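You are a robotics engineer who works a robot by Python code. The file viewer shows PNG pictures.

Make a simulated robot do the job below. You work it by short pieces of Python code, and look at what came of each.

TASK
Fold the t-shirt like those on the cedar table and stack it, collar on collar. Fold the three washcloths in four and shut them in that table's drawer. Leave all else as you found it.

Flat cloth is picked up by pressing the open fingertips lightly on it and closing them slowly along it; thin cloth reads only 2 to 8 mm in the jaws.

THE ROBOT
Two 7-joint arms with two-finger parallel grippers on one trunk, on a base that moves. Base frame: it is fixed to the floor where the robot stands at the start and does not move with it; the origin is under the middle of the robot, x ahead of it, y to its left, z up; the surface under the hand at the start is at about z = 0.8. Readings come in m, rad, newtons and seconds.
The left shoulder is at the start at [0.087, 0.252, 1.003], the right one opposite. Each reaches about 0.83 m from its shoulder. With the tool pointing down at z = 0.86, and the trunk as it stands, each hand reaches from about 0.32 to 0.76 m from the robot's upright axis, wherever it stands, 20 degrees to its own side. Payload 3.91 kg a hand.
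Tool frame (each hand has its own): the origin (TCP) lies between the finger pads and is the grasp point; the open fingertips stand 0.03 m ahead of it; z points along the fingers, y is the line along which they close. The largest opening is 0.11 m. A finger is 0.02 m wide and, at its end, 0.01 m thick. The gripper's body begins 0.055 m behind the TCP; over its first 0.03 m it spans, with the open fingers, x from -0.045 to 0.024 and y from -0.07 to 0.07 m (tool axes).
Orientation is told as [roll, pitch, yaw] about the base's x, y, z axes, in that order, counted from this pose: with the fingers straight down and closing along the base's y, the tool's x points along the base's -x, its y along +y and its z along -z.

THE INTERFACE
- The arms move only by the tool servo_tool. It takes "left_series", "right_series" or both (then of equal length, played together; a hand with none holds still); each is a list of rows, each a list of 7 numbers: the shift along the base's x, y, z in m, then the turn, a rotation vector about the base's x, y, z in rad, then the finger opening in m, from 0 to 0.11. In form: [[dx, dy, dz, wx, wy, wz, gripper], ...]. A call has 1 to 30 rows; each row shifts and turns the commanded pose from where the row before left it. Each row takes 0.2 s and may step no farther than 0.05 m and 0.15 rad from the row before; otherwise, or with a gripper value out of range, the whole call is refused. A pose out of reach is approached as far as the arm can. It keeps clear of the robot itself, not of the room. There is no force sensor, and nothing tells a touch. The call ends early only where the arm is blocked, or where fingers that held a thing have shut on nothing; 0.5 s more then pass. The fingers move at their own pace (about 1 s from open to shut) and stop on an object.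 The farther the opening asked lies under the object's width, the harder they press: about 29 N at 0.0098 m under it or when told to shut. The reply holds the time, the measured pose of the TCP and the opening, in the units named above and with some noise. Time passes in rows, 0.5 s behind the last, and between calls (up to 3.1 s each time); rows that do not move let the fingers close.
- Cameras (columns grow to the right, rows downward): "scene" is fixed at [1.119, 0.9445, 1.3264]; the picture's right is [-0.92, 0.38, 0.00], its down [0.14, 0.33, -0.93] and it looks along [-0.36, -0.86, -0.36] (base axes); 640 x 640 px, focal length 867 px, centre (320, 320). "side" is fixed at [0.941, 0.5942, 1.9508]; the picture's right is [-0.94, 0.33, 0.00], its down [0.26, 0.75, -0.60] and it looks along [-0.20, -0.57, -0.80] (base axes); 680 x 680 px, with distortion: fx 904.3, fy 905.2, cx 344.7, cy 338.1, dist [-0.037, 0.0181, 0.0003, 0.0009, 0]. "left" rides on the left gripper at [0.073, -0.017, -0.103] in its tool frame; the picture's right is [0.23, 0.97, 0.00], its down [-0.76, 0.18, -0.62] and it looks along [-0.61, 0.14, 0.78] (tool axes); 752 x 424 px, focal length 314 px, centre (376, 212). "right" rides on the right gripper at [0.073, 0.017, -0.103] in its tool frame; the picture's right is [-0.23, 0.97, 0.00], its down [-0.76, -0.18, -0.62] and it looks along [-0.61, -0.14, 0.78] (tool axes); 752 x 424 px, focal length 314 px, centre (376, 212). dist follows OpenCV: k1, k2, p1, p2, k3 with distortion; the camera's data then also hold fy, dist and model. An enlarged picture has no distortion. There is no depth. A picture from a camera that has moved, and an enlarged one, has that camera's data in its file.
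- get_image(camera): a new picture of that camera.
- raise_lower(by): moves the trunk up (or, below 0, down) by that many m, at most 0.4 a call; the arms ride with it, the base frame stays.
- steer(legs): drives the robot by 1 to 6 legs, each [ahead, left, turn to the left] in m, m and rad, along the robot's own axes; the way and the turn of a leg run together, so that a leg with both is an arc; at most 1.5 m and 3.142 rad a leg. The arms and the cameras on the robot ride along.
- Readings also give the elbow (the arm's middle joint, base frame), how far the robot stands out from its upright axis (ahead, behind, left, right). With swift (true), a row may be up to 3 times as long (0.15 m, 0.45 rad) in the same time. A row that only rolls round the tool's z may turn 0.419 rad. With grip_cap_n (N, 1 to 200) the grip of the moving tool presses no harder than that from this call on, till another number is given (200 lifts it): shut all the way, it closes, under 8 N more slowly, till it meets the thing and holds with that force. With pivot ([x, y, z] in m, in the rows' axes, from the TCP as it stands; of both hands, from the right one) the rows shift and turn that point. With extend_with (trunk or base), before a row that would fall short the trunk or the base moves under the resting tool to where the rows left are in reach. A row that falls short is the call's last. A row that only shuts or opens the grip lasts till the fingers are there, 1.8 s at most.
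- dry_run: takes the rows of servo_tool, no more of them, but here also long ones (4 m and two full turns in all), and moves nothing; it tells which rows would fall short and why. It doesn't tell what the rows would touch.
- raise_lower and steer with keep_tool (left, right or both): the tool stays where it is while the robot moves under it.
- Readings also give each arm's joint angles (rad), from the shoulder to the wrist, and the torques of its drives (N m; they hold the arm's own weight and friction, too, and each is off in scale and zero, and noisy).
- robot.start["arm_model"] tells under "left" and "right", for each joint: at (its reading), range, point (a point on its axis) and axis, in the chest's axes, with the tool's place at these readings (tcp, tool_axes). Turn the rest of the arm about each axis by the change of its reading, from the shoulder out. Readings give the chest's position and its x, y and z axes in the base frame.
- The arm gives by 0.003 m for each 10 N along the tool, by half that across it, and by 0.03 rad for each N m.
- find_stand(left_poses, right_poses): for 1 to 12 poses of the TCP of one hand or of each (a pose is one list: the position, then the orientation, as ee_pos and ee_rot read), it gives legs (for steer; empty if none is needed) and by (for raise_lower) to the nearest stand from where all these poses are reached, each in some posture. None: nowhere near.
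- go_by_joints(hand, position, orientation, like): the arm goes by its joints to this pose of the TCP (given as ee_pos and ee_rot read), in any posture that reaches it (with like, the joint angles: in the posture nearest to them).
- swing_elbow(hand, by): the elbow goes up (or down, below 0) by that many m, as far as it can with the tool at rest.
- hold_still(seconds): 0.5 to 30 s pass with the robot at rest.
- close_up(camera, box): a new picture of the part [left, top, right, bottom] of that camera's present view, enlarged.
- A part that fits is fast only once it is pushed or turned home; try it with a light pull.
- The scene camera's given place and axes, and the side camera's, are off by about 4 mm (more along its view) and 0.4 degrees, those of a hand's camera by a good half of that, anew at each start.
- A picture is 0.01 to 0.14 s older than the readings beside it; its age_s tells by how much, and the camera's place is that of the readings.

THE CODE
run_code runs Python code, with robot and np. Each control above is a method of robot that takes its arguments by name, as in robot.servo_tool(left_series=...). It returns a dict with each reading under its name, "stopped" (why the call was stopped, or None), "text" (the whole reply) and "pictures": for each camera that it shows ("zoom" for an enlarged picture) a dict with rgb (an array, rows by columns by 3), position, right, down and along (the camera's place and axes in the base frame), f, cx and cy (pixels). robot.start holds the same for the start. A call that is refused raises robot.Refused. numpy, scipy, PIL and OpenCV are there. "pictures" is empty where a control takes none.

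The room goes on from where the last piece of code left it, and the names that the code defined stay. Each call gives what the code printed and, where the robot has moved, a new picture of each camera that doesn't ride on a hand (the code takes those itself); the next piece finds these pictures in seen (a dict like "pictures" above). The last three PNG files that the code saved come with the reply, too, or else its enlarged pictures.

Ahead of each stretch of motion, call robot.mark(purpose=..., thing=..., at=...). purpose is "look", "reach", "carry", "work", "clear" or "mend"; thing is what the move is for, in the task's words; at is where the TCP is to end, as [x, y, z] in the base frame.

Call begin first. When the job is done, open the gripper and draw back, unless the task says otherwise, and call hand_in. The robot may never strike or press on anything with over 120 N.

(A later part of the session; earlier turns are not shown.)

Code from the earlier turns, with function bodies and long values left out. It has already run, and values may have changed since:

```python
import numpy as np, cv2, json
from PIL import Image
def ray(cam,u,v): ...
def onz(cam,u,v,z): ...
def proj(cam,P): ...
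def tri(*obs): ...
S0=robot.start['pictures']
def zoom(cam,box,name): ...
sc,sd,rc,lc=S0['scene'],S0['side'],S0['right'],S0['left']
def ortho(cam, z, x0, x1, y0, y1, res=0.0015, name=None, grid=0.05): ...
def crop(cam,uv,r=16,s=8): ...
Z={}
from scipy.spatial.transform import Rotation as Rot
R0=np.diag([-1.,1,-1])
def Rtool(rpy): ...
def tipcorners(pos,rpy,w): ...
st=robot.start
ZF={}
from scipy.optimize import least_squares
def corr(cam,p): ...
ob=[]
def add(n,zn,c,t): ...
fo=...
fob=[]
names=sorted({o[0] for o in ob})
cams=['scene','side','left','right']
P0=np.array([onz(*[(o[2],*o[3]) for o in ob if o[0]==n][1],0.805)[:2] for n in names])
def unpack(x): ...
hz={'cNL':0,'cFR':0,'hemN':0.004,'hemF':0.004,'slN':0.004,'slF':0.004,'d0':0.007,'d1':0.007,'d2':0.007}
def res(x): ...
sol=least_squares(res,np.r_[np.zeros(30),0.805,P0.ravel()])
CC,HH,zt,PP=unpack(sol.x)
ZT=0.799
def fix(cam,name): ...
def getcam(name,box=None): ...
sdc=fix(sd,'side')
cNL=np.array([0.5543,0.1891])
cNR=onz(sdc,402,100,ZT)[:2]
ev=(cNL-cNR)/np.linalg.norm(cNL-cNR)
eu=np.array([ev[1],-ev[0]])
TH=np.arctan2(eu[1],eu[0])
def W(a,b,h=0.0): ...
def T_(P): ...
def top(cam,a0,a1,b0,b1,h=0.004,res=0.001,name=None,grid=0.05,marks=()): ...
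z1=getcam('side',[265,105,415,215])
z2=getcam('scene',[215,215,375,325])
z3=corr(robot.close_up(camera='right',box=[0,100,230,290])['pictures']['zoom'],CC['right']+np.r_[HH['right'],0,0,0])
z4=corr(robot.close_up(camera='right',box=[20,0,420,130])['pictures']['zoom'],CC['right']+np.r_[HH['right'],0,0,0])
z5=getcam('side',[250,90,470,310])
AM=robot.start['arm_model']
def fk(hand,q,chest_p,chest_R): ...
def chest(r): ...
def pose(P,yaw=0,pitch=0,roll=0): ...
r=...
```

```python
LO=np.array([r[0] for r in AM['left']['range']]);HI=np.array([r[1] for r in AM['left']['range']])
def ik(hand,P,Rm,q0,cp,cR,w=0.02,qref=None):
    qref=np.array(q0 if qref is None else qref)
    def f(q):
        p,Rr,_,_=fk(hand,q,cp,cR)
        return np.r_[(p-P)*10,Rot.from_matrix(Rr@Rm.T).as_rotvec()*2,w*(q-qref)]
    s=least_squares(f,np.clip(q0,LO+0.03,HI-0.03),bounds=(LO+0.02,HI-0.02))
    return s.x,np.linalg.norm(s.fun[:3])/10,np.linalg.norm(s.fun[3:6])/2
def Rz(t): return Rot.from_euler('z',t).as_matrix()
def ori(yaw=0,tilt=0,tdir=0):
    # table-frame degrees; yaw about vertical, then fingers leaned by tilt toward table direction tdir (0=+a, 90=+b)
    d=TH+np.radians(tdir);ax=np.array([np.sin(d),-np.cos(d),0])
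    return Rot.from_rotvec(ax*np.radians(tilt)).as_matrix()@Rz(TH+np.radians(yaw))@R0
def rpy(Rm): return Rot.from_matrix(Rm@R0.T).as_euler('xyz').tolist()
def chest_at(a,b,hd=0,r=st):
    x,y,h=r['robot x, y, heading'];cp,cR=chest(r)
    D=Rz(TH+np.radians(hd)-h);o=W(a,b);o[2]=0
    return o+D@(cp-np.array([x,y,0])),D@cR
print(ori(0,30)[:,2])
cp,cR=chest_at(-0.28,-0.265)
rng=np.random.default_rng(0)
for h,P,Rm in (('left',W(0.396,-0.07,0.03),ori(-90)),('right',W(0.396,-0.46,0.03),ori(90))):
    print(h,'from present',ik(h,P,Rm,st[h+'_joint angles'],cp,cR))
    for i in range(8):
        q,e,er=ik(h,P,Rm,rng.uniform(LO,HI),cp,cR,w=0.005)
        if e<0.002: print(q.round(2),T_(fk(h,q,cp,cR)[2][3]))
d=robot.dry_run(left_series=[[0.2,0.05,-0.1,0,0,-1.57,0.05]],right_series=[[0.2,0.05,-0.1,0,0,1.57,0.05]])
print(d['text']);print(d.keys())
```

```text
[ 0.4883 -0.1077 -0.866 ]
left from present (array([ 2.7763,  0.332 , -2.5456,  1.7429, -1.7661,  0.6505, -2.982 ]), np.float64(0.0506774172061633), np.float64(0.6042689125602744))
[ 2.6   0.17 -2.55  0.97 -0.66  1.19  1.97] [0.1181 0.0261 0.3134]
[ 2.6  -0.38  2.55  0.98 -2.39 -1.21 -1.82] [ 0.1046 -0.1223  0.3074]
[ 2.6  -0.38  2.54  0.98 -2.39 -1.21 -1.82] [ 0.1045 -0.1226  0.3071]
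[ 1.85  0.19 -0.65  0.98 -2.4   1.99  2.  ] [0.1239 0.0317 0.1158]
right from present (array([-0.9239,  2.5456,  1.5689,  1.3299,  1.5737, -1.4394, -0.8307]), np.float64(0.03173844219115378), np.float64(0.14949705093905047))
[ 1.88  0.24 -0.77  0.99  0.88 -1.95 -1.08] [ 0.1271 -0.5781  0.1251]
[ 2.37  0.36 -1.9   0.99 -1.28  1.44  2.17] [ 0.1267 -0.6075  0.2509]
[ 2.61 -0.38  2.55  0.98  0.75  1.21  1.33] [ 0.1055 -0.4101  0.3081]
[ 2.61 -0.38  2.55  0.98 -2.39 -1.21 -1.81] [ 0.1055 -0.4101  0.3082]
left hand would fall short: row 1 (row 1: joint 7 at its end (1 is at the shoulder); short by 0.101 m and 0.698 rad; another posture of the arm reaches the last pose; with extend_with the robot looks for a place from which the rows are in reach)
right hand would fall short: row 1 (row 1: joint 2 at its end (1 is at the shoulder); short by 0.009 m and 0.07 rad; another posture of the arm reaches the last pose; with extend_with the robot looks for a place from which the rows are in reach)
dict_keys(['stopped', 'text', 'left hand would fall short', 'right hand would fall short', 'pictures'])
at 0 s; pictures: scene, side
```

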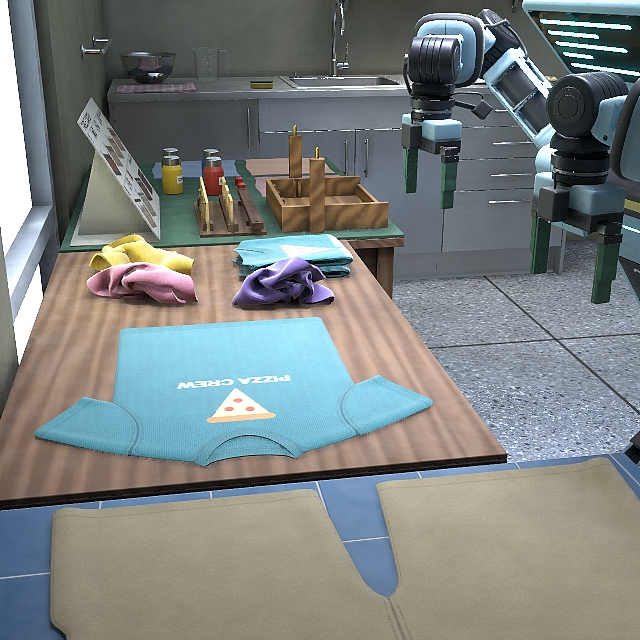

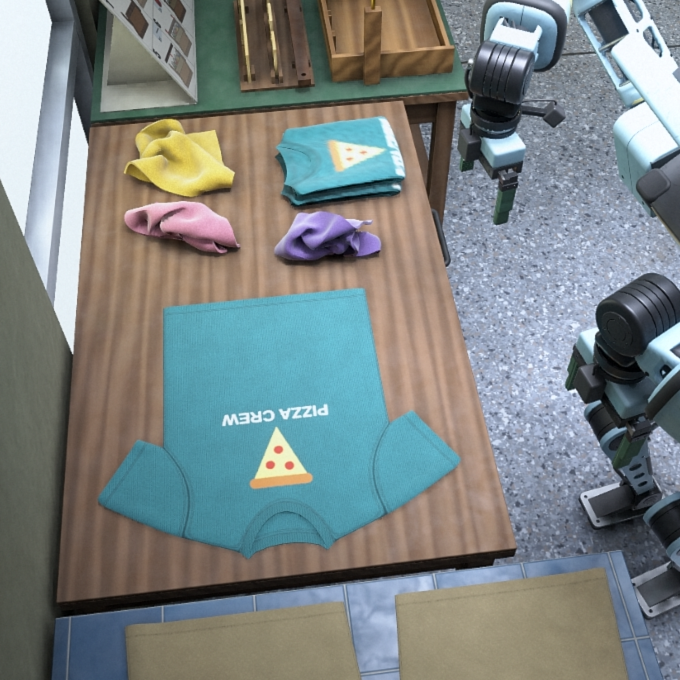

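```python
from scipy.interpolate import PchipInterpolator
from scipy.spatial.transform import RotationSpline
LAST=dict(st); CMD={}
def sync(r=None,hands=('left','right'),grip=False):
    r=r or LAST
    for h in hands:
        g=CMD[h][2] if (h in CMD and not grip) else r[h+'_width']
        CMD[h]=[np.array(r[h+'_ee_pos'],float),Rtool(r[h+'_ee_rot']),g]
sync(grip=True)
def tip(h,r=None):
    r=r or LAST; return T_(np.array(r[h+'_ee_pos'])+0.03*Rtool(r[h+'_ee_rot'])[:,2])
def ctip(h): return T_(CMD[h][0]+0.03*CMD[h][1][:,2])
def tcp(F,Rm): return W(*F)-0.03*Rm[:,2]
def show(r=None):
    r=r or LAST
    print('t',r['clock'],'stopped',r['stopped'],'base',T_(np.r_[r['robot x, y, heading'][:2],0])[:2],round(np.degrees(r['robot x, y, heading'][2]-TH),1),'chest z',r['chest position'][2])
    for h in('left','right'):
        print(' ',h,'tip',tip(h,r),'err',((np.array(r[h+'_ee_pos'])-CMD[h][0])*1000).round(1),'w',r[h+'_width'],'q',np.round(r[h+'_joint angles'],2))
def make(wps,speed=0.18,wspeed=0.6,start=None,ease=0.5):
    # wps: {hand:[(tip(a,b,h),R,grip),...]} -> {hand:[(tcp,R,grip) per row]}
    start=start or CMD;K={}
    for h,w in wps.items():
        Fs=[T_(start[h][0]+0.03*start[h][1][:,2])];Rs=[start[h][1]];gs=[start[h][2]]
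        for F,Rm,g in w:
            Fs.append(Fs[-1] if F is None else np.array(F,float));Rs.append(Rs[-1] if Rm is None else Rm);gs.append(gs[-1] if g is None else g)
        K[h]=(np.array(Fs),Rot.from_matrix(np.array(Rs)),np.array(gs))
    n=len(next(iter(wps.values())));sp=np.broadcast_to(speed,n);dur=np.full(n,0.05)
    for Fs,Rs,gs in K.values():
        dur=np.maximum(dur,np.maximum.reduce([np.linalg.norm(np.diff(Fs,axis=0),axis=1)/sp,(Rs[1:]*Rs[:-1].inv()).magnitude()/wspeed,abs(np.diff(gs))/0.1]))
    ts=np.r_[0,np.cumsum(dur)];Tt=ts[-1];N=max(1,int(np.ceil((Tt+ease)/0.2)))
    while True:
        t=(np.arange(N)+0.5)*0.2;v=np.minimum(1,np.minimum(t,N*0.2-t)/max(ease,1e-3));s=np.cumsum(v)/v.sum()*Tt;s[-1]=Tt
        out={};ok=True
        for h,(Fs,Rs,gs) in K.items():
            F=PchipInterpolator(ts,Fs)(s);g=np.interp(s,ts,gs)
            from scipy.spatial.transform import Slerp
            Rm=Slerp(ts,Rs)(np.clip(s,0,Tt)).as_matrix()
            out[h]=[(tcp(F[i],Rm[i]),Rm[i],float(g[i])) for i in range(N)]
            rr=np.array(torows(start[h],out[h]))
            if np.linalg.norm(rr[:,:3],axis=1).max()>0.0495 or np.linalg.norm(rr[:,3:6],axis=1).max()>0.148: ok=False
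        if ok: return out
        N+=1
def torows(s0,ps):
    rows=[];p,Rm=s0[0],s0[1]
    for P,Q,g in ps:
        rows.append([*map(float,P-p),*map(float,Rot.from_matrix(Q@Rm.T).as_rotvec()),float(np.clip(g,0,0.11))]);p,Rm=P,Q
    return rows
def check(pl,q0=None,ch=None,step=2,verbose=True):
    ch=ch or chest(LAST);out={}
    for h,ps in pl.items():
        q=np.array(q0[h] if q0 else LAST[h+'_joint angles']);worst=0;mm=9;emin=9
        for i in list(range(0,len(ps),step))+[len(ps)-1]:
            qr=0.85*q+0.15*np.array([2.2,0.6,-1.4,1.5,1.5,-1.4,0])
            q,e,er=ik(h,ps[i][0],ps[i][1],q,*ch,qref=qr);worst=max(worst,e+er*0.1);mm=min(mm,np.minimum(q-LO,HI-q).min())
            emin=min(emin,fk(h,q,*ch)[2][3][2]-ZT)
        out[h]=q
        if verbose: print(h,len(ps),'rows; worst err %.4f margin %.2f lowest elbow %.2f end'%(worst,mm,emin),q.round(2))
    return out
def play(pl,**kw):
    global LAST
    N=len(next(iter(pl.values())));nch=int(np.ceil(N/30));edges=np.linspace(0,N,nch+1).astype(int)
    for i,j in zip(edges[:-1],edges[1:]):
        r=robot.servo_tool(**{h+'_series':torows(CMD[h],ps[i:j]) for h,ps in pl.items()},**kw);LAST=r
        for h,ps in pl.items(): CMD[h]=list(ps[j-1])
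        bad=r['stopped'] or any(np.linalg.norm(np.array(r[h+'_ee_pos'])-CMD[h][0])>0.012 for h in pl)
        if bad:
            print('!!',r['text'][:1500]);sync(hands=list(pl));raise RuntimeError('move fell short')
    return r
def move(speed=0.18,wspeed=0.6,ease=0.5,kw={},**wps): return play(make(wps,speed,wspeed,ease=ease),**kw)
def mark(p,thing,F): robot.mark(purpose=p,thing=thing,at=[float(x) for x in W(F[0],F[1],F[2]+0.03)])
def legs_to(a,b,hd):
    x,y,h=LAST['robot x, y, heading'];d=W(a,b)[:2]-np.array([x,y]);turn=TH+np.radians(hd)-h
    # arc: the chord is the way turned by half the turn
    c=Rz(-(h+turn/2))[:2,:2]@d
    if abs(turn)>1e-4: c=c*(turn/2)/np.sin(turn/2)
    return [[float(c[0]),float(c[1]),float(turn)]]
ch=chest_at(-0.27,-0.27)
bL,bR=-0.078,-0.464
q0={};S={}
for h,b,yw in(('left',bL,-90),('right',bR,90)):
    P=tcp((0.36,b,0.12),ori(yw));q0[h]=ik(h,P,ori(yw),[2.3,0.5,-1.5,1.2,1.6,-1.6,-1],*ch)[0];S[h]=[P,ori(yw),0.06];print(q0[h])
pl=make({h:[((0.398,b,0.004),ori(yw),None),((0.41,b,0.2),ori(yw,30),None),((0.49,b,0.37),ori(yw,55),None),((0.30,b,0.17),ori(yw,35),None),((0.12,b,0.02),ori(yw,10),None),((0.44,b,0.02),ori(yw,0),None)] for h,b,yw in(('left',bL,-90),('right',bR,90))},start=S)
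check(pl,q0,ch,step=1)
print(legs_to(-0.27,-0.27,0))
```

```text
[ 2.3975  0.4604 -1.4984  1.1855  1.6825 -1.7909 -0.8316]
[ 2.3979  0.4686 -1.4983  1.199   1.6846 -1.7909 -0.8162]
left 52 rows; worst err 0.0000 margin 0.04 lowest elbow 0.21 end [ 2.23  0.2  -1.51  0.61  1.53 -1.64 -1.16]
right 52 rows; worst err 0.0000 margin 0.04 lowest elbow 0.21 end [ 2.23  0.21 -1.51  0.64  1.54 -1.64 -1.14]
[[0.23305171919218165, 0.006161439950022782, -0.21218600574202476]]
at 0 s; pictures: none, as the robot has not moved
```

```python
mark('reach','t-shirt',(0.36,-0.27,0.12))
LAST=robot.steer(legs=legs_to(-0.27,-0.27,0));sync();show();print(LAST['stands out'])
if not LAST['stopped']:
    for h,b,yw in(('left',bL,-90),('right',bR,90)):
        P=tcp((0.37,b,0.11),ori(yw));q=ik(h,P,ori(yw),q0[h],*chest(LAST))[0]
        mark('reach','t-shirt',(0.398,b,0.004))
        LAST=robot.go_by_joints(hand=h,position=P.tolist(),orientation=rpy(ori(yw)),like=q.tolist());sync();show()
Image.fromarray(getcam('left')['rgb']).save('l.png');Image.fromarray(getcam('right')['rgb']).save('r.png')
```

```text
t 2.1 stopped None base [-0.272  -0.2737] 0.1 chest z 1.0143
  left tip [ 0.1794 -0.1298  0.1841] err [0. 0. 0.] w 0.11 q [ 2.68  0.63 -1.55  1.87 -1.1   1.74 -1.85]
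  right tip [ 0.1476 -0.5388  0.1988] err [0. 0. 0.] w 0.11 q [ 0.26  2.34  0.74  2.    2.32 -1.48  0.82]
[0.5, 0.32, 0.48, 0.56]
t 8.1 stopped None base [-0.2716 -0.2738] 0.1 chest z 1.0136
  left tip [ 0.3703 -0.0776  0.11  ] err [0. 0. 0.] w 0.11 q [ 2.41  0.44 -1.55  1.13  1.7  -1.75 -0.87]
  right tip [ 0.1475 -0.5388  0.199 ] err [0. 0. 0.] w 0.11 q [ 0.26  2.34  0.74  2.    2.32 -1.49  0.82]
t 13.3 stopped None base [-0.2716 -0.2738] 0.1 chest z 1.014
  left tip [ 0.3706 -0.0777  0.11  ] err [0. 0. 0.] w 0.11 q [ 2.4   0.44 -1.55  1.13  1.7  -1.75 -0.87]
  right tip [ 0.3704 -0.4644  0.1103] err [0. 0. 0.] w 0.11 q [ 2.41  0.44 -1.56  1.13  1.7  -1.75 -0.86]
at 13 s; pictures: scene, side, l.png, r.png
```

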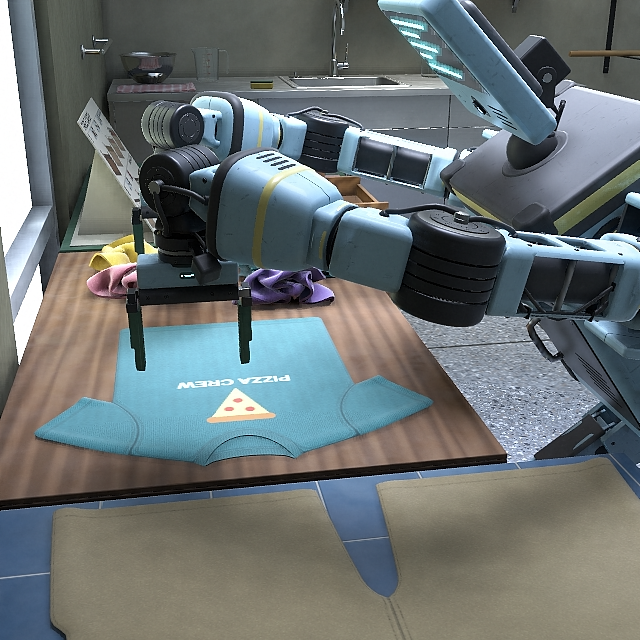

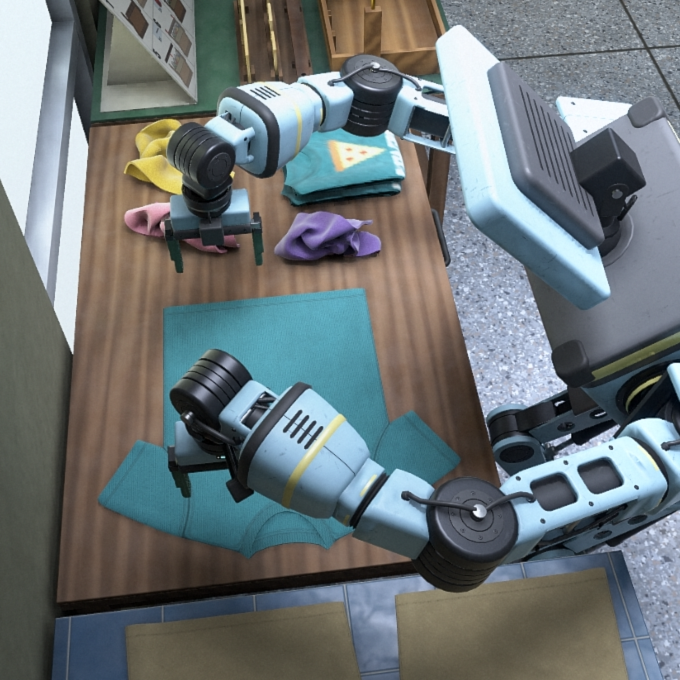

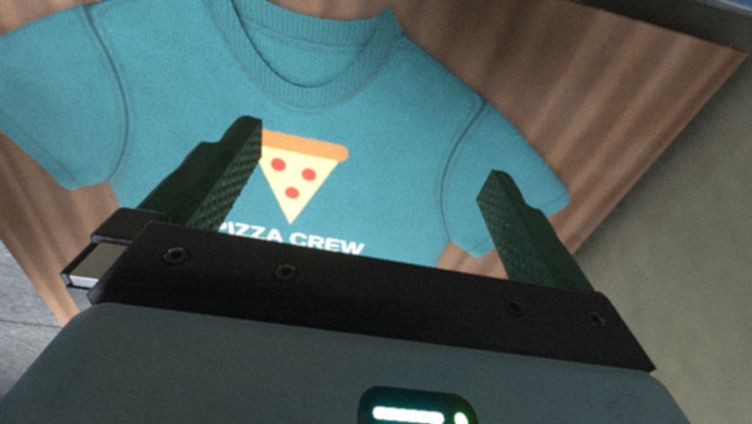

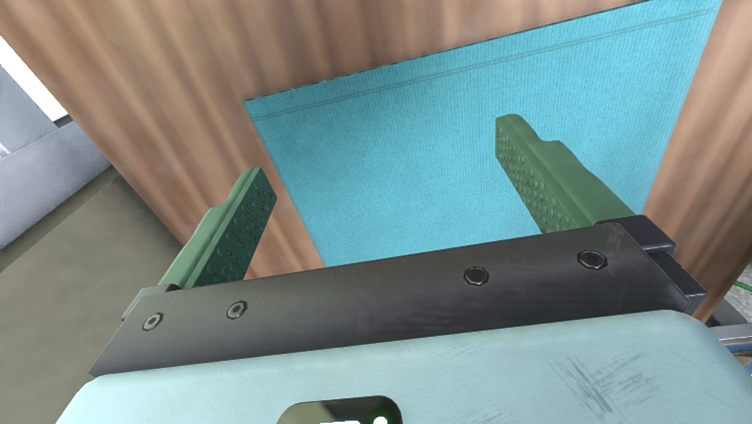

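```python
cl=getcam('left');cr=getcam('right')
a=top(cl,0.2,0.6,-0.26,0.02,h=0.005,res=0.0007,marks=[(0.398,bL),(0.363,-0.03),(0.255,-0.03),(0.308,-0.191)])
b=top(cr,0.2,0.6,-0.58,-0.3,h=0.005,res=0.0007,marks=[(0.398,bR),(0.474,-0.481)])
Image.fromarray(np.hstack([a,b])).save('t.png')
Image.fromarray(getcam('right',[220,40,420,153])['rgb']).save('z.png')
print(LAST['left_joint torques'],LAST['right_joint torques'])
```

```text
[24.83, 0.05, 9.81, 0.52, -0.02, 0.0, 0.08] [20.43, -0.05, 7.05, -0.74, 0.1, -0.02, 0.06]
at 13 s; pictures: t.png, z.png
```

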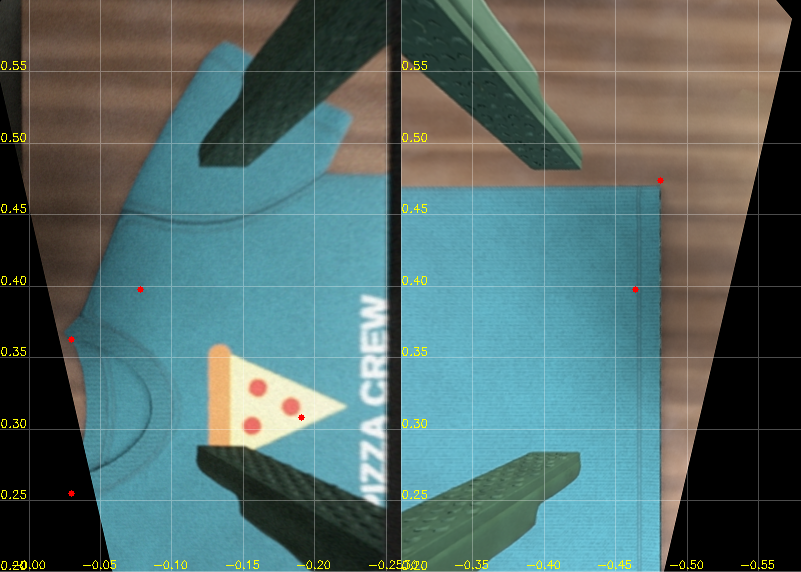

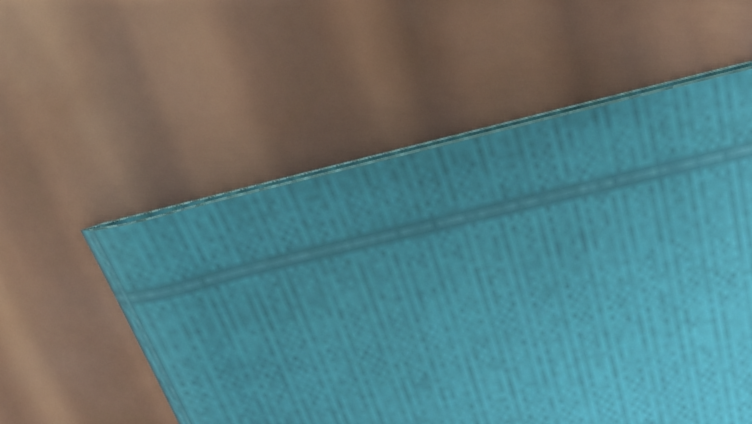

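```python
def jac(h,r):
    p,Rm,pts,axs=fk(h,r[h+'_joint angles'],*chest(r));F=p+0.03*Rm[:,2]
    return np.array([np.cross(axs[i],F-pts[i]) for i in range(7)])
def force(h,r,r0):
    J=jac(h,r);dt=np.array(r[h+'_joint torques'])-np.array(r0[h+'_joint torques'])
    return -np.linalg.lstsq(J,dt,rcond=None)[0]
def fz(h,r,r0):
    J=jac(h,r)[:,2];dt=np.array(r[h+'_joint torques'])-np.array(r0[h+'_joint torques'])
    return -float(J@dt/(J@J))
FL=(0.402,-0.075);FR=(0.395,-0.464)
mark('reach','t-shirt',(*FL,0.003))
move(left=[((*FL,0.05),None,0.06),((*FL,0.014),None,0.06)],right=[((*FR,0.05),None,0.06),((*FR,0.014),None,0.06)],speed=[0.15,0.06]);show()
r0=LAST
for hh in (0.009,0.006,0.003):
    move(left=[((*FL,hh),None,None)],right=[((*FR,hh),None,None)],speed=0.02,ease=0.05)
    print(hh,[(h,tip(h).round(4),round(fz(h,LAST,r0),1),force(h,LAST,r0).round(1)) for h in('left','right')])
    if max(fz(h,LAST,r0) for h in CMD)>6: break
def hands(name='h.png',box=(190,40,570,254)):
    Image.fromarray(np.vstack([getcam('left',box)['rgb'],getcam('right',box)['rgb']])).save(name)
hands()
```

```text
t 15.4 stopped None base [-0.2716 -0.2738] 0.1 chest z 1.0135
  left tip [ 0.4019 -0.076   0.0137] err [-0.3 -1.1 -0.3] w 0.0602 q [ 2.26  0.38 -1.6   1.    1.62 -1.6  -0.96]
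  right tip [ 0.3956 -0.4635  0.0135] err [ 0.7  0.4 -0.5] w 0.0602 q [ 2.26  0.4  -1.61  1.05  1.63 -1.6  -0.92]
0.009 [('left', array([ 0.4019, -0.0748,  0.009 ]), 0.6, array([1. , 0.4, 0.4])), ('right', array([ 0.395 , -0.4632,  0.0082]), 0.4, array([0. , 0.6, 0.3]))]
0.006 [('left', array([ 0.4019, -0.0754,  0.0064]), 1.7, array([-0.4,  2.1,  2.2])), ('right', array([ 0.3951, -0.4633,  0.0062]), 1.1, array([-1.2,  0.2,  1.5]))]
0.003 [('left', array([ 0.402 , -0.0759,  0.0036]), 2.1, array([0.2, 0.9, 2.2])), ('right', array([ 0.3949, -0.4631,  0.0028]), 1.2, array([0.2, 0.4, 1.1]))]
at 17 s; pictures: scene, side, h.png
```

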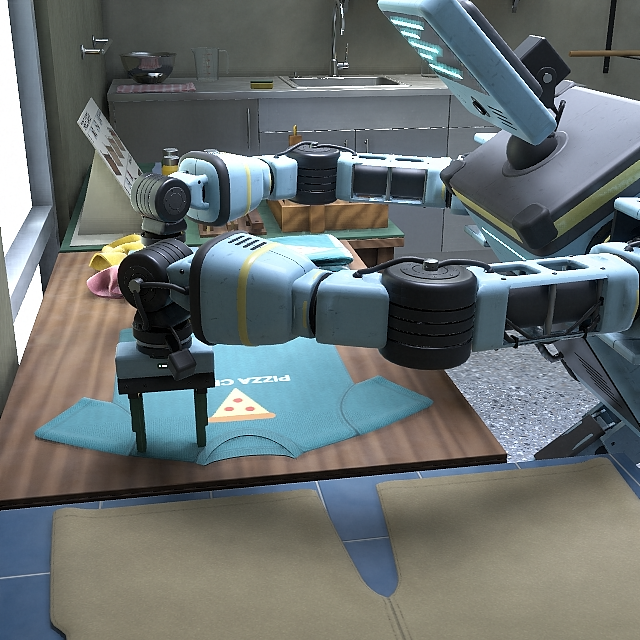

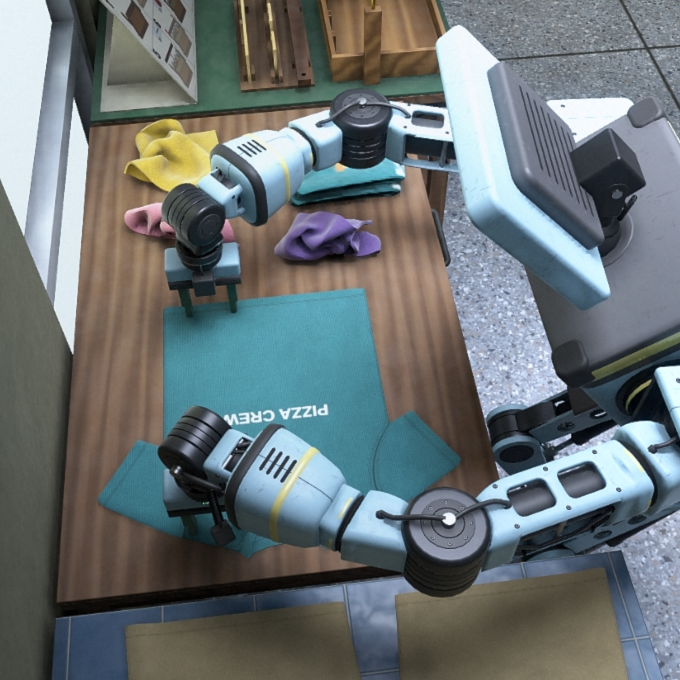

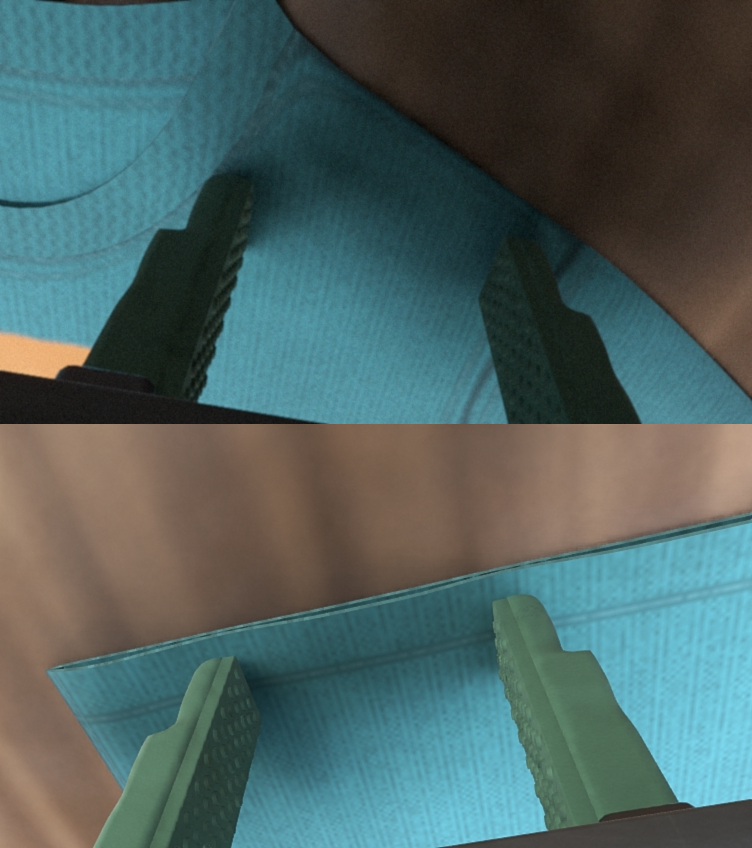

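```python
hl=hr=0.003;r1=LAST
for i in range(3):
    fl,fr=fz('left',LAST,r0),fz('right',LAST,r0)
    if fl>4.5 and fr>4.5: break
    hl-=0.002*(fl<=4.5);hr-=0.002*(fr<=4.5)
    move(left=[((*FL,hl),None,None)],right=[((*FR,hr),None,None)],speed=0.02,ease=0.05)
    print(hl,hr,[(h,tip(h).round(4),round(fz(h,LAST,r0),1),force(h,LAST,r0).round(1)) for h in('left','right')])
hands()
```

```text
0.001 0.001 [('left', array([ 0.4019, -0.0759,  0.0032]), 4.3, array([ 1.1, -0. ,  4. ])), ('right', array([ 0.3948, -0.4632,  0.002 ]), 3.3, array([-0.2, -0.1,  3.3]))]
-0.001 -0.001 [('left', array([ 0.4016, -0.0757,  0.0029]), 9.5, array([-0.9,  1.2, 10. ])), ('right', array([ 0.3947, -0.4633,  0.0017]), 6.0, array([-0.6, -0.1,  6.2]))]
at 18 s; pictures: scene, side, h.png
```

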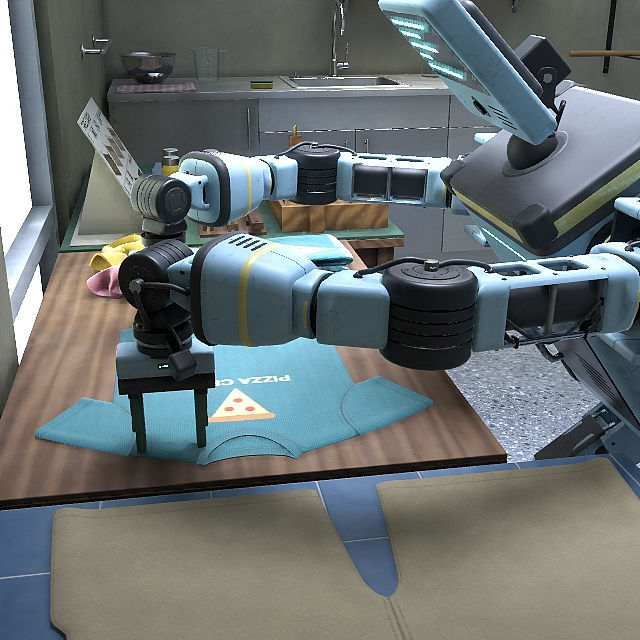

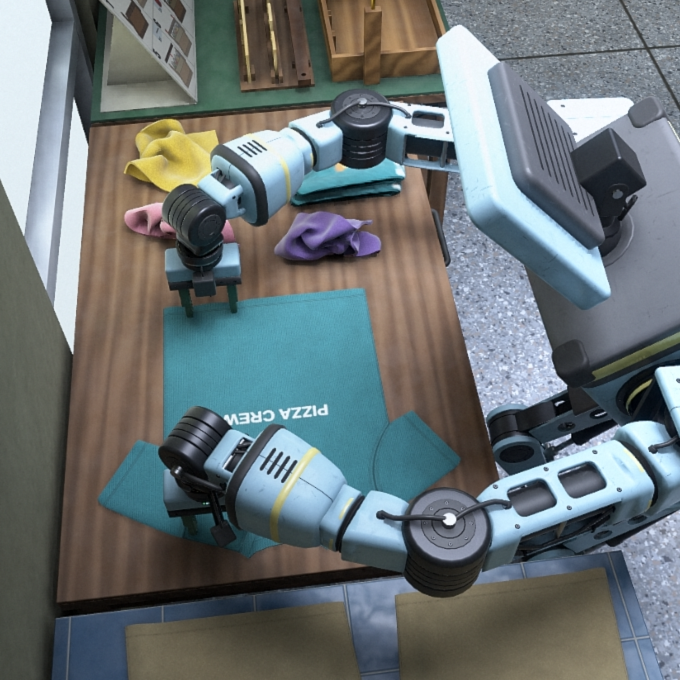

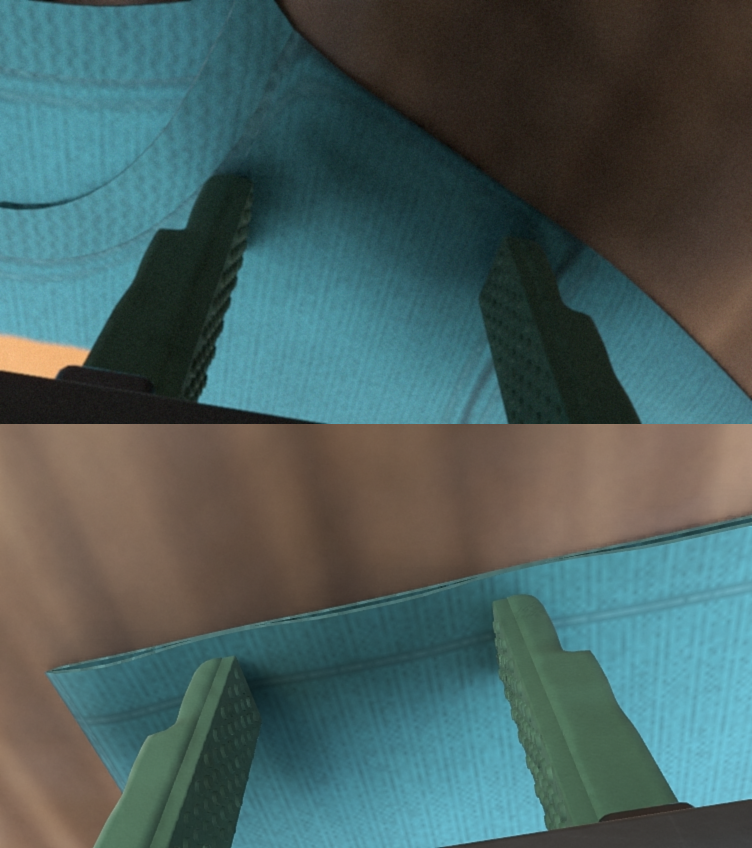

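```python
def grip(n=10,hold=2,dh=0,**tg):
    pl={}
    for h,g in tg.items():
        gs=list(np.linspace(CMD[h][2],g,n+1)[1:])+[g]*hold
        pl[h]=[(CMD[h][0]+np.array([0,0,dh*min(1,(i+1)/n)]),CMD[h][1],float(x)) for i,x in enumerate(gs)]
    return play(pl)
grip(left=0,right=0,dh=0.0005);show()
hands()
```

```text
t 37.9 stopped None base [-0.2716 -0.2738] 0.1 chest z 1.0136
  left tip [ 0.4015 -0.0757  0.003 ] err [-0.7 -0.7  3.5] w 0.0038 q [ 2.23  0.38 -1.58  1.    1.6  -1.59 -0.96]
  right tip [ 0.3944 -0.463   0.0016] err [-0.6  1.1  2.1] w 0.0059 q [ 2.24  0.41 -1.6   1.06  1.61 -1.58 -0.91]
at 38 s; pictures: scene, side, h.png
```

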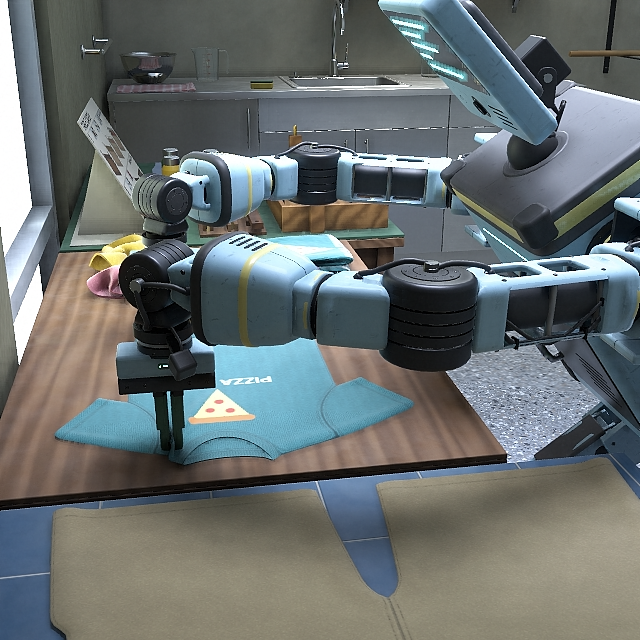

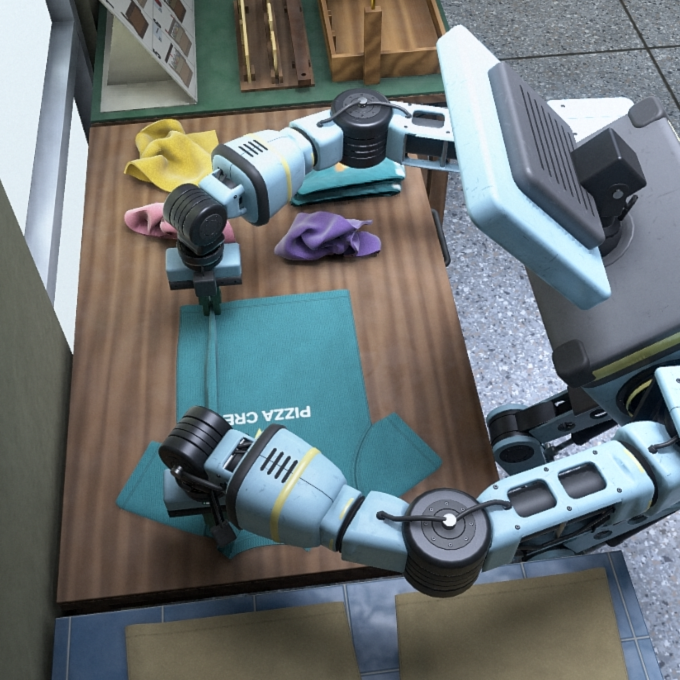

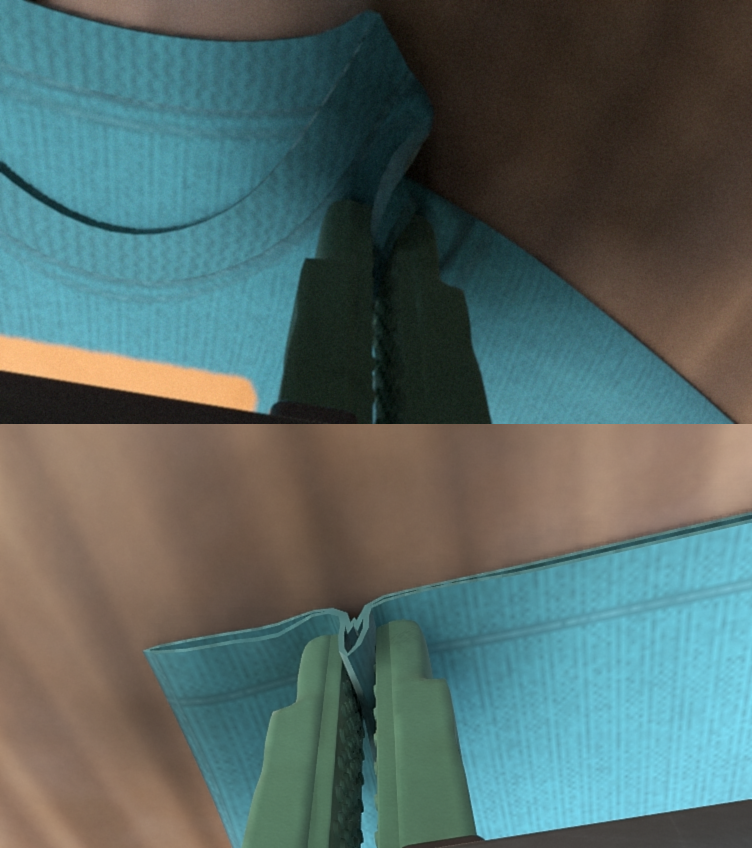

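```python
Image.fromarray(getcam('right',[325,120,415,200])['rgb']).save('z.png')
Image.fromarray(getcam('side',[160,265,260,365])['rgb']).save('z2.png')
```

```text
at 38 s; pictures: z.png, z2.png
```

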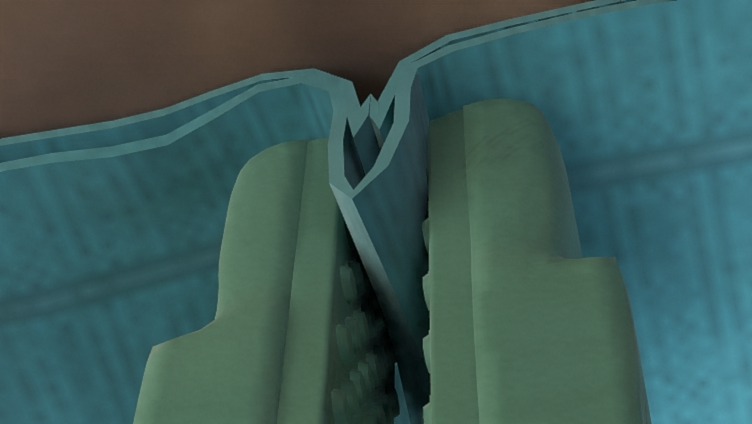

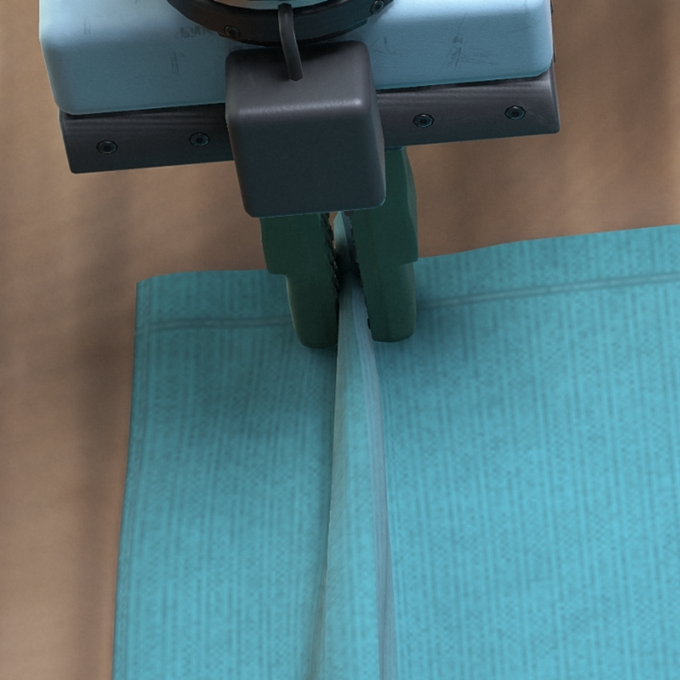

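```python
def both(F,tilt,g=None,dl=(0.004,0),dr=(-0.003,0)):
    return ((F[0]+dl[0],bl+dl[1],F[1]),ori(-90,tilt),g),((F[0]+dr[0],br+dr[1],F[1]),ori(90,tilt),g)
bl,br=-0.075,-0.465
w=[both((0.40,0.05),0),both((0.42,0.2),28),both((0.485,0.36),55)]
mark('work','t-shirt',(0.485,-0.27,0.36))
pl=make(dict(left=[x[0] for x in w],right=[x[1] for x in w]),speed=0.14);check(pl)
play(pl);show()
hands(box=(0,0,752,424))
```

```text
left 16 rows; worst err 0.0000 margin 0.32 lowest elbow 0.21 end [ 2.65  0.44 -1.45  1.13  1.19 -1.29 -0.86]
right 16 rows; worst err 0.0000 margin 0.32 lowest elbow 0.22 end [ 2.65  0.45 -1.45  1.17  1.19 -1.31 -0.83]
t 41.6 stopped None base [-0.2716 -0.2738] 0.1 chest z 1.0146
  left tip [ 0.4888 -0.0752  0.3598] err [-0.3 -0.3 -0.2] w 0.0036 q [ 2.66  0.44 -1.48  1.14  1.21 -1.28 -0.84]
  right tip [ 0.4825 -0.4651  0.3601] err [ 0.4 -0.3 -0. ] w 0.0057 q [ 2.67  0.46 -1.48  1.18  1.22 -1.29 -0.82]
at 42 s; pictures: scene, side, h.png
```

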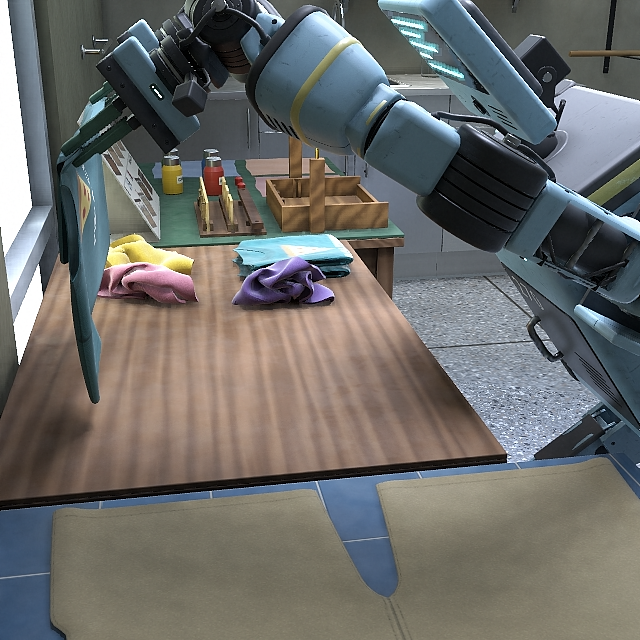

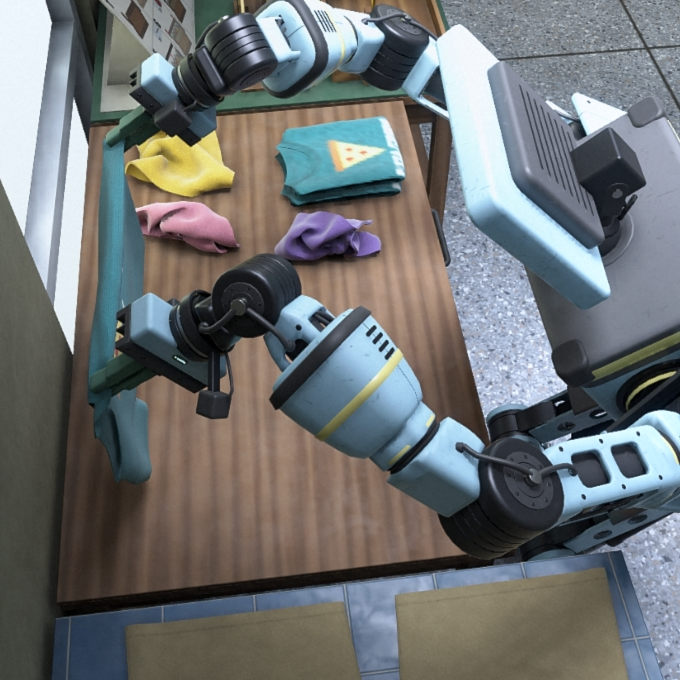

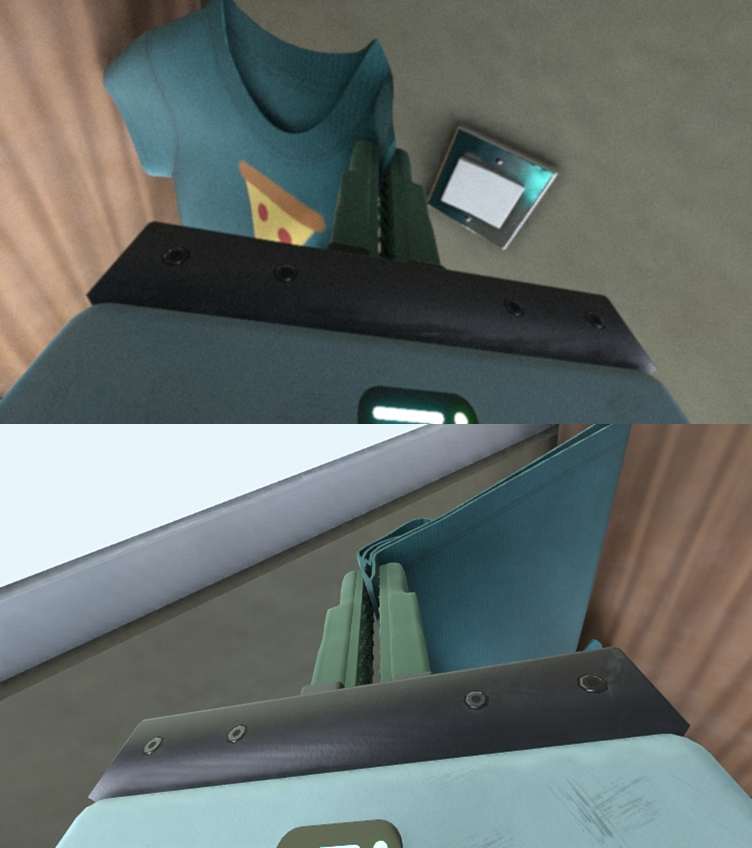

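```python
P,e=tri((fix(seen['scene'],'scene'),95,403),(fix(seen['side'],'side'),138,483));print(T_(P),e)
hc=0.36-T_(P)[2]; print('touch at',hc)
hc=float(np.clip(hc,0.31,0.345))
w=[both((0.475,hc+0.005),52),both((0.41,hc-0.035),46),both((0.27,0.16),33),both((0.155,0.045),20),both((0.115,0.012),15)]
mark('work','t-shirt',(0.115,-0.27,0.012))
pl=make(dict(left=[x[0] for x in w],right=[x[1] for x in w]),speed=0.13);check(pl)
play(pl);show()
hands(box=(0,0,752,424))
```

```text
[ 0.4966 -0.1393  0.0424] [0.0069, 0.0069]
touch at 0.31760864933898925
left 23 rows; worst err 0.0053 margin 0.02 lowest elbow 0.22 end [ 2.28  0.93 -1.58  2.49  1.41 -1.57 -0.01]
right 23 rows; worst err 0.0110 margin 0.02 lowest elbow 0.23 end [ 2.3   0.92 -1.59  2.49  1.44 -1.57  0.01]
!! clock: 46.9
left_ee_pos: [0.65, 0.0909, 0.8426]
left_ee_rot: [0.274, 0.003, -1.786]
left_width: 0.0036
left_joint angles: [2.372, 0.935, -1.67, 2.512, 1.398, -1.517, 0.012]
left_joint torques: [13.69, 0.02, 8.63, 0.15, -0.16, -0.11, 0.01]
left_elbow: [0.6349, 0.407, 1.0399]
right_ee_pos: [0.5672, -0.2887, 0.8469]
right_ee_rot: [-0.283, 0.002, 1.356]
right_width: 0.0057
right_joint angles: [2.372, 0.923, -1.653, 2.513, 1.403, -1.525, 0.026]
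right_joint torques: [12.31, -0.89, 6.45, -1.27, 0.02, -0.19, -0.02]
right_elbow: [0.4241, -0.5719, 1.0422]
right hand out of reach, approached as far as the arm can: row 22 (row 22: joint 4 at its end (1 is at the shoulder); short by 0.009 m and 0.0 rad)
left joints allow a turn about the tool's z of: [2.967, -2.967]
right joints allow a turn about the tool's z of: [2.967, -2.967]
trunk travel left (down, up): [-0.262, 0.252]
robot x, y, heading: [0.2301, -0.0197, -0.216]
stands out: [0.43, 0.32, 0.57, 0.57]
chest position: [0.2986, -0.0331, 1.0152]
chest axes: [[0.795, -0.1734, -0.5813], [0.2132, 0.977, 0.0001], [0.568, -0.124, 0.8137]]
Traceback (most recent call last):
  File "code20", line 8, in <module>
    play(pl);show()
    ~~~~^^^^
  File "code12", line 68, in play
    print('!!',r['text'][:1500]);sync(hands=list(pl));raise RuntimeError('move fell short')
                                                      ^^^^^^^^^^^^^^^^^^^^^^^^^^^^^^^^^^^^^
RuntimeError: move fell short
at 47 s; pictures: scene, side
```

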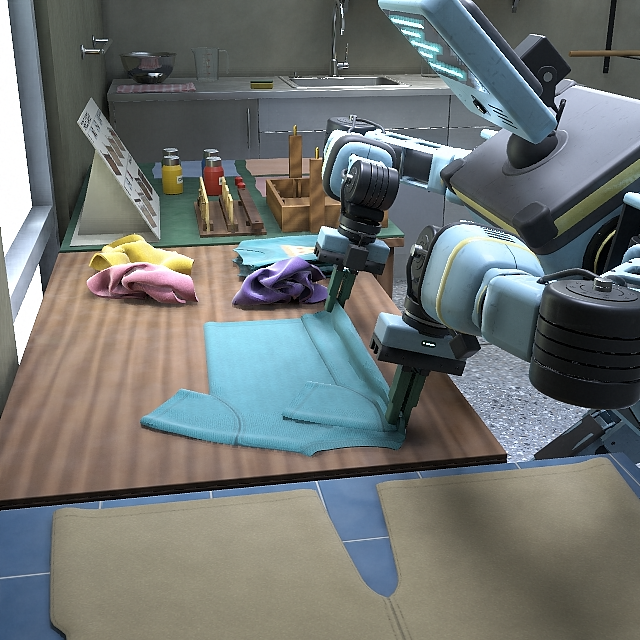

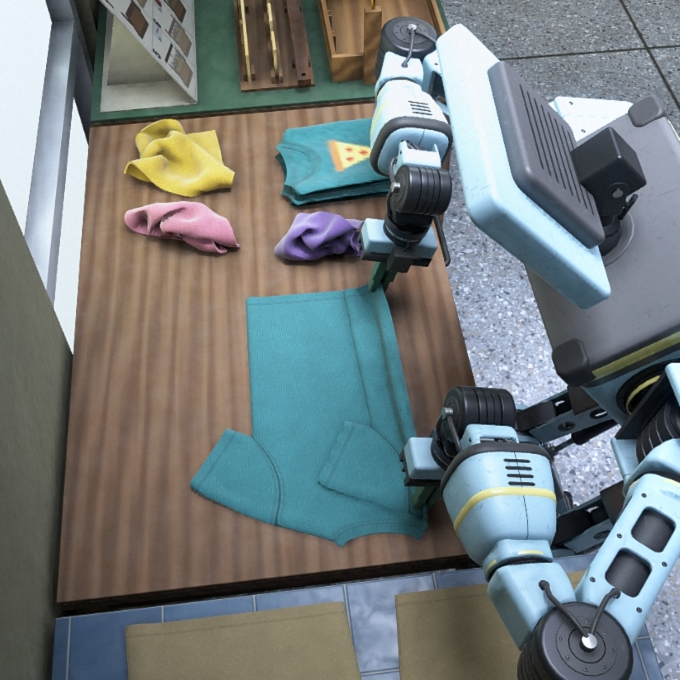

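```python
show()
def sidetop(a0=-0.02,a1=0.62,b0=-0.62,b1=0.03,h=0.004,res=0.0008,name='t.png',cam='side',marks=()):
    c=fix(S0[cam],cam);uv=proj(c,[W(a,b,h) for a in(a0,a1) for b in(b0,b1)]);n=S0[cam]['rgb'].shape[0]
    lo=np.clip(uv.min(0),0,n);hi=np.clip(uv.max(0),0,n)
    z=getcam(cam,[lo[0],lo[1],hi[0],hi[1]])
    return top(z,a0,a1,b0,b1,h=h,res=res,name=name,marks=marks)
sidetop(0.05,0.55,-0.55,0.02,res=0.0007);
```

```text
t 46.9 stopped None base [-0.2716 -0.2738] 0.1 chest z 1.0152
  left tip [ 0.1227 -0.0752  0.0147] err [0. 0. 0.] w 0.0036 q [ 2.37  0.94 -1.67  2.51  1.4  -1.52  0.01]
  right tip [ 0.1239 -0.4638  0.0191] err [0. 0. 0.] w 0.0057 q [ 2.37  0.92 -1.65  2.51  1.4  -1.52  0.03]
at 50 s; pictures: t.png
```

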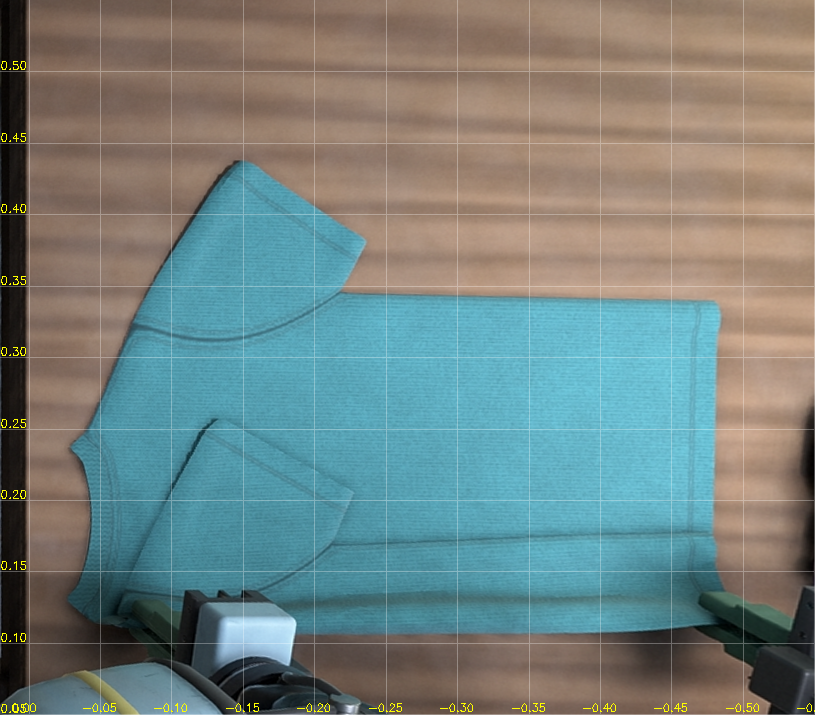

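```python
def check(pl,q0=None,ch=None,step=2,verbose=False):
    ch=ch or chest(LAST);out={};W_=0
    for h,ps in pl.items():
        q=np.array(q0[h] if q0 else LAST[h+'_joint angles']);worst=0;mm=9;emin=9;jm=0
        for i in list(range(0,len(ps),step))+[len(ps)-1]:
            qr=0.9*q+0.1*np.array([2.3,0.6,-1.55,1.5,1.5,-1.4,q[6]])
            q,e,er=ik(h,ps[i][0],ps[i][1],q,*ch,qref=qr);worst=max(worst,e+er*0.1);m=np.minimum(q-LO,HI-q)
            if m.min()<mm: mm=m.min();jm=m.argmin()+1
            emin=min(emin,fk(h,q,*ch)[2][3][2]-ZT)
        out[h]=q;W_=max(W_,worst)
        if verbose or worst>0.002: print(h,len(ps),'rows; worst err %.4f margin %.2f (j%d) lowest elbow %.2f end'%(worst,mm,jm,emin),q.round(2))
    out['worst']=W_
    return out
def move(speed=0.18,wspeed=0.6,ease=0.5,kw={},tol=0.004,**wps):
    pl=make(wps,speed,wspeed,ease=ease)
    if check(pl)['worst']>tol: raise RuntimeError('not in reach; nothing moved')
    return play(pl,**kw)
mark('clear','t-shirt',(0.125,-0.27,0.06))
move(left=[((0.124,-0.075,0.012),ori(-90,13),0.035)],right=[((0.124,-0.464,0.012),ori(90,12),0.035)],speed=0.05,ease=0.2,tol=0.008)
mark('reach','t-shirt',(0.405,-0.155,0.05))
move(left=[((0.123,-0.075,0.06),ori(-90,11),None),((0.26,-0.11,0.10),ori(-90,3),None),((0.405,-0.153,0.05),ori(-90),0.035)],
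     right=[((0.121,-0.464,0.06),ori(90,10),None),((0.22,-0.464,0.09),ori(90,3),None),((0.316,-0.465,0.05),ori(90),0.032)],speed=[0.08,0.2,0.2],tol=0.008);show()
def handtop(h,a,b,r=0.08,hh=0.004,res=0.0004,marks=()):
    c=getcam(h);return top(c,a-r,a+r,b-r,b+r,h=hh,res=res,grid=0.02,marks=marks)
Image.fromarray(np.hstack([handtop('left',0.39,-0.16,r=0.1),handtop('right',0.27,-0.44,r=0.1)])).save('h.png')
sidetop(0.05,0.55,-0.55,0.02,res=0.0007);
```

```text
t 54.3 stopped None base [-0.2716 -0.2738] 0.1 chest z 1.0137
  left tip [ 0.4046 -0.1525  0.0504] err [-0.1  0.6  0.4] w 0.0348 q [ 2.33  0.18 -1.63  0.83  1.7  -1.64 -0.92]
  right tip [ 0.3162 -0.4652  0.05  ] err [ 0.2 -0.3 -0. ] w 0.0317 q [ 2.37  0.6  -1.64  1.5   1.72 -1.62 -0.67]
at 54 s; pictures: scene, side, h.png, t.png
```

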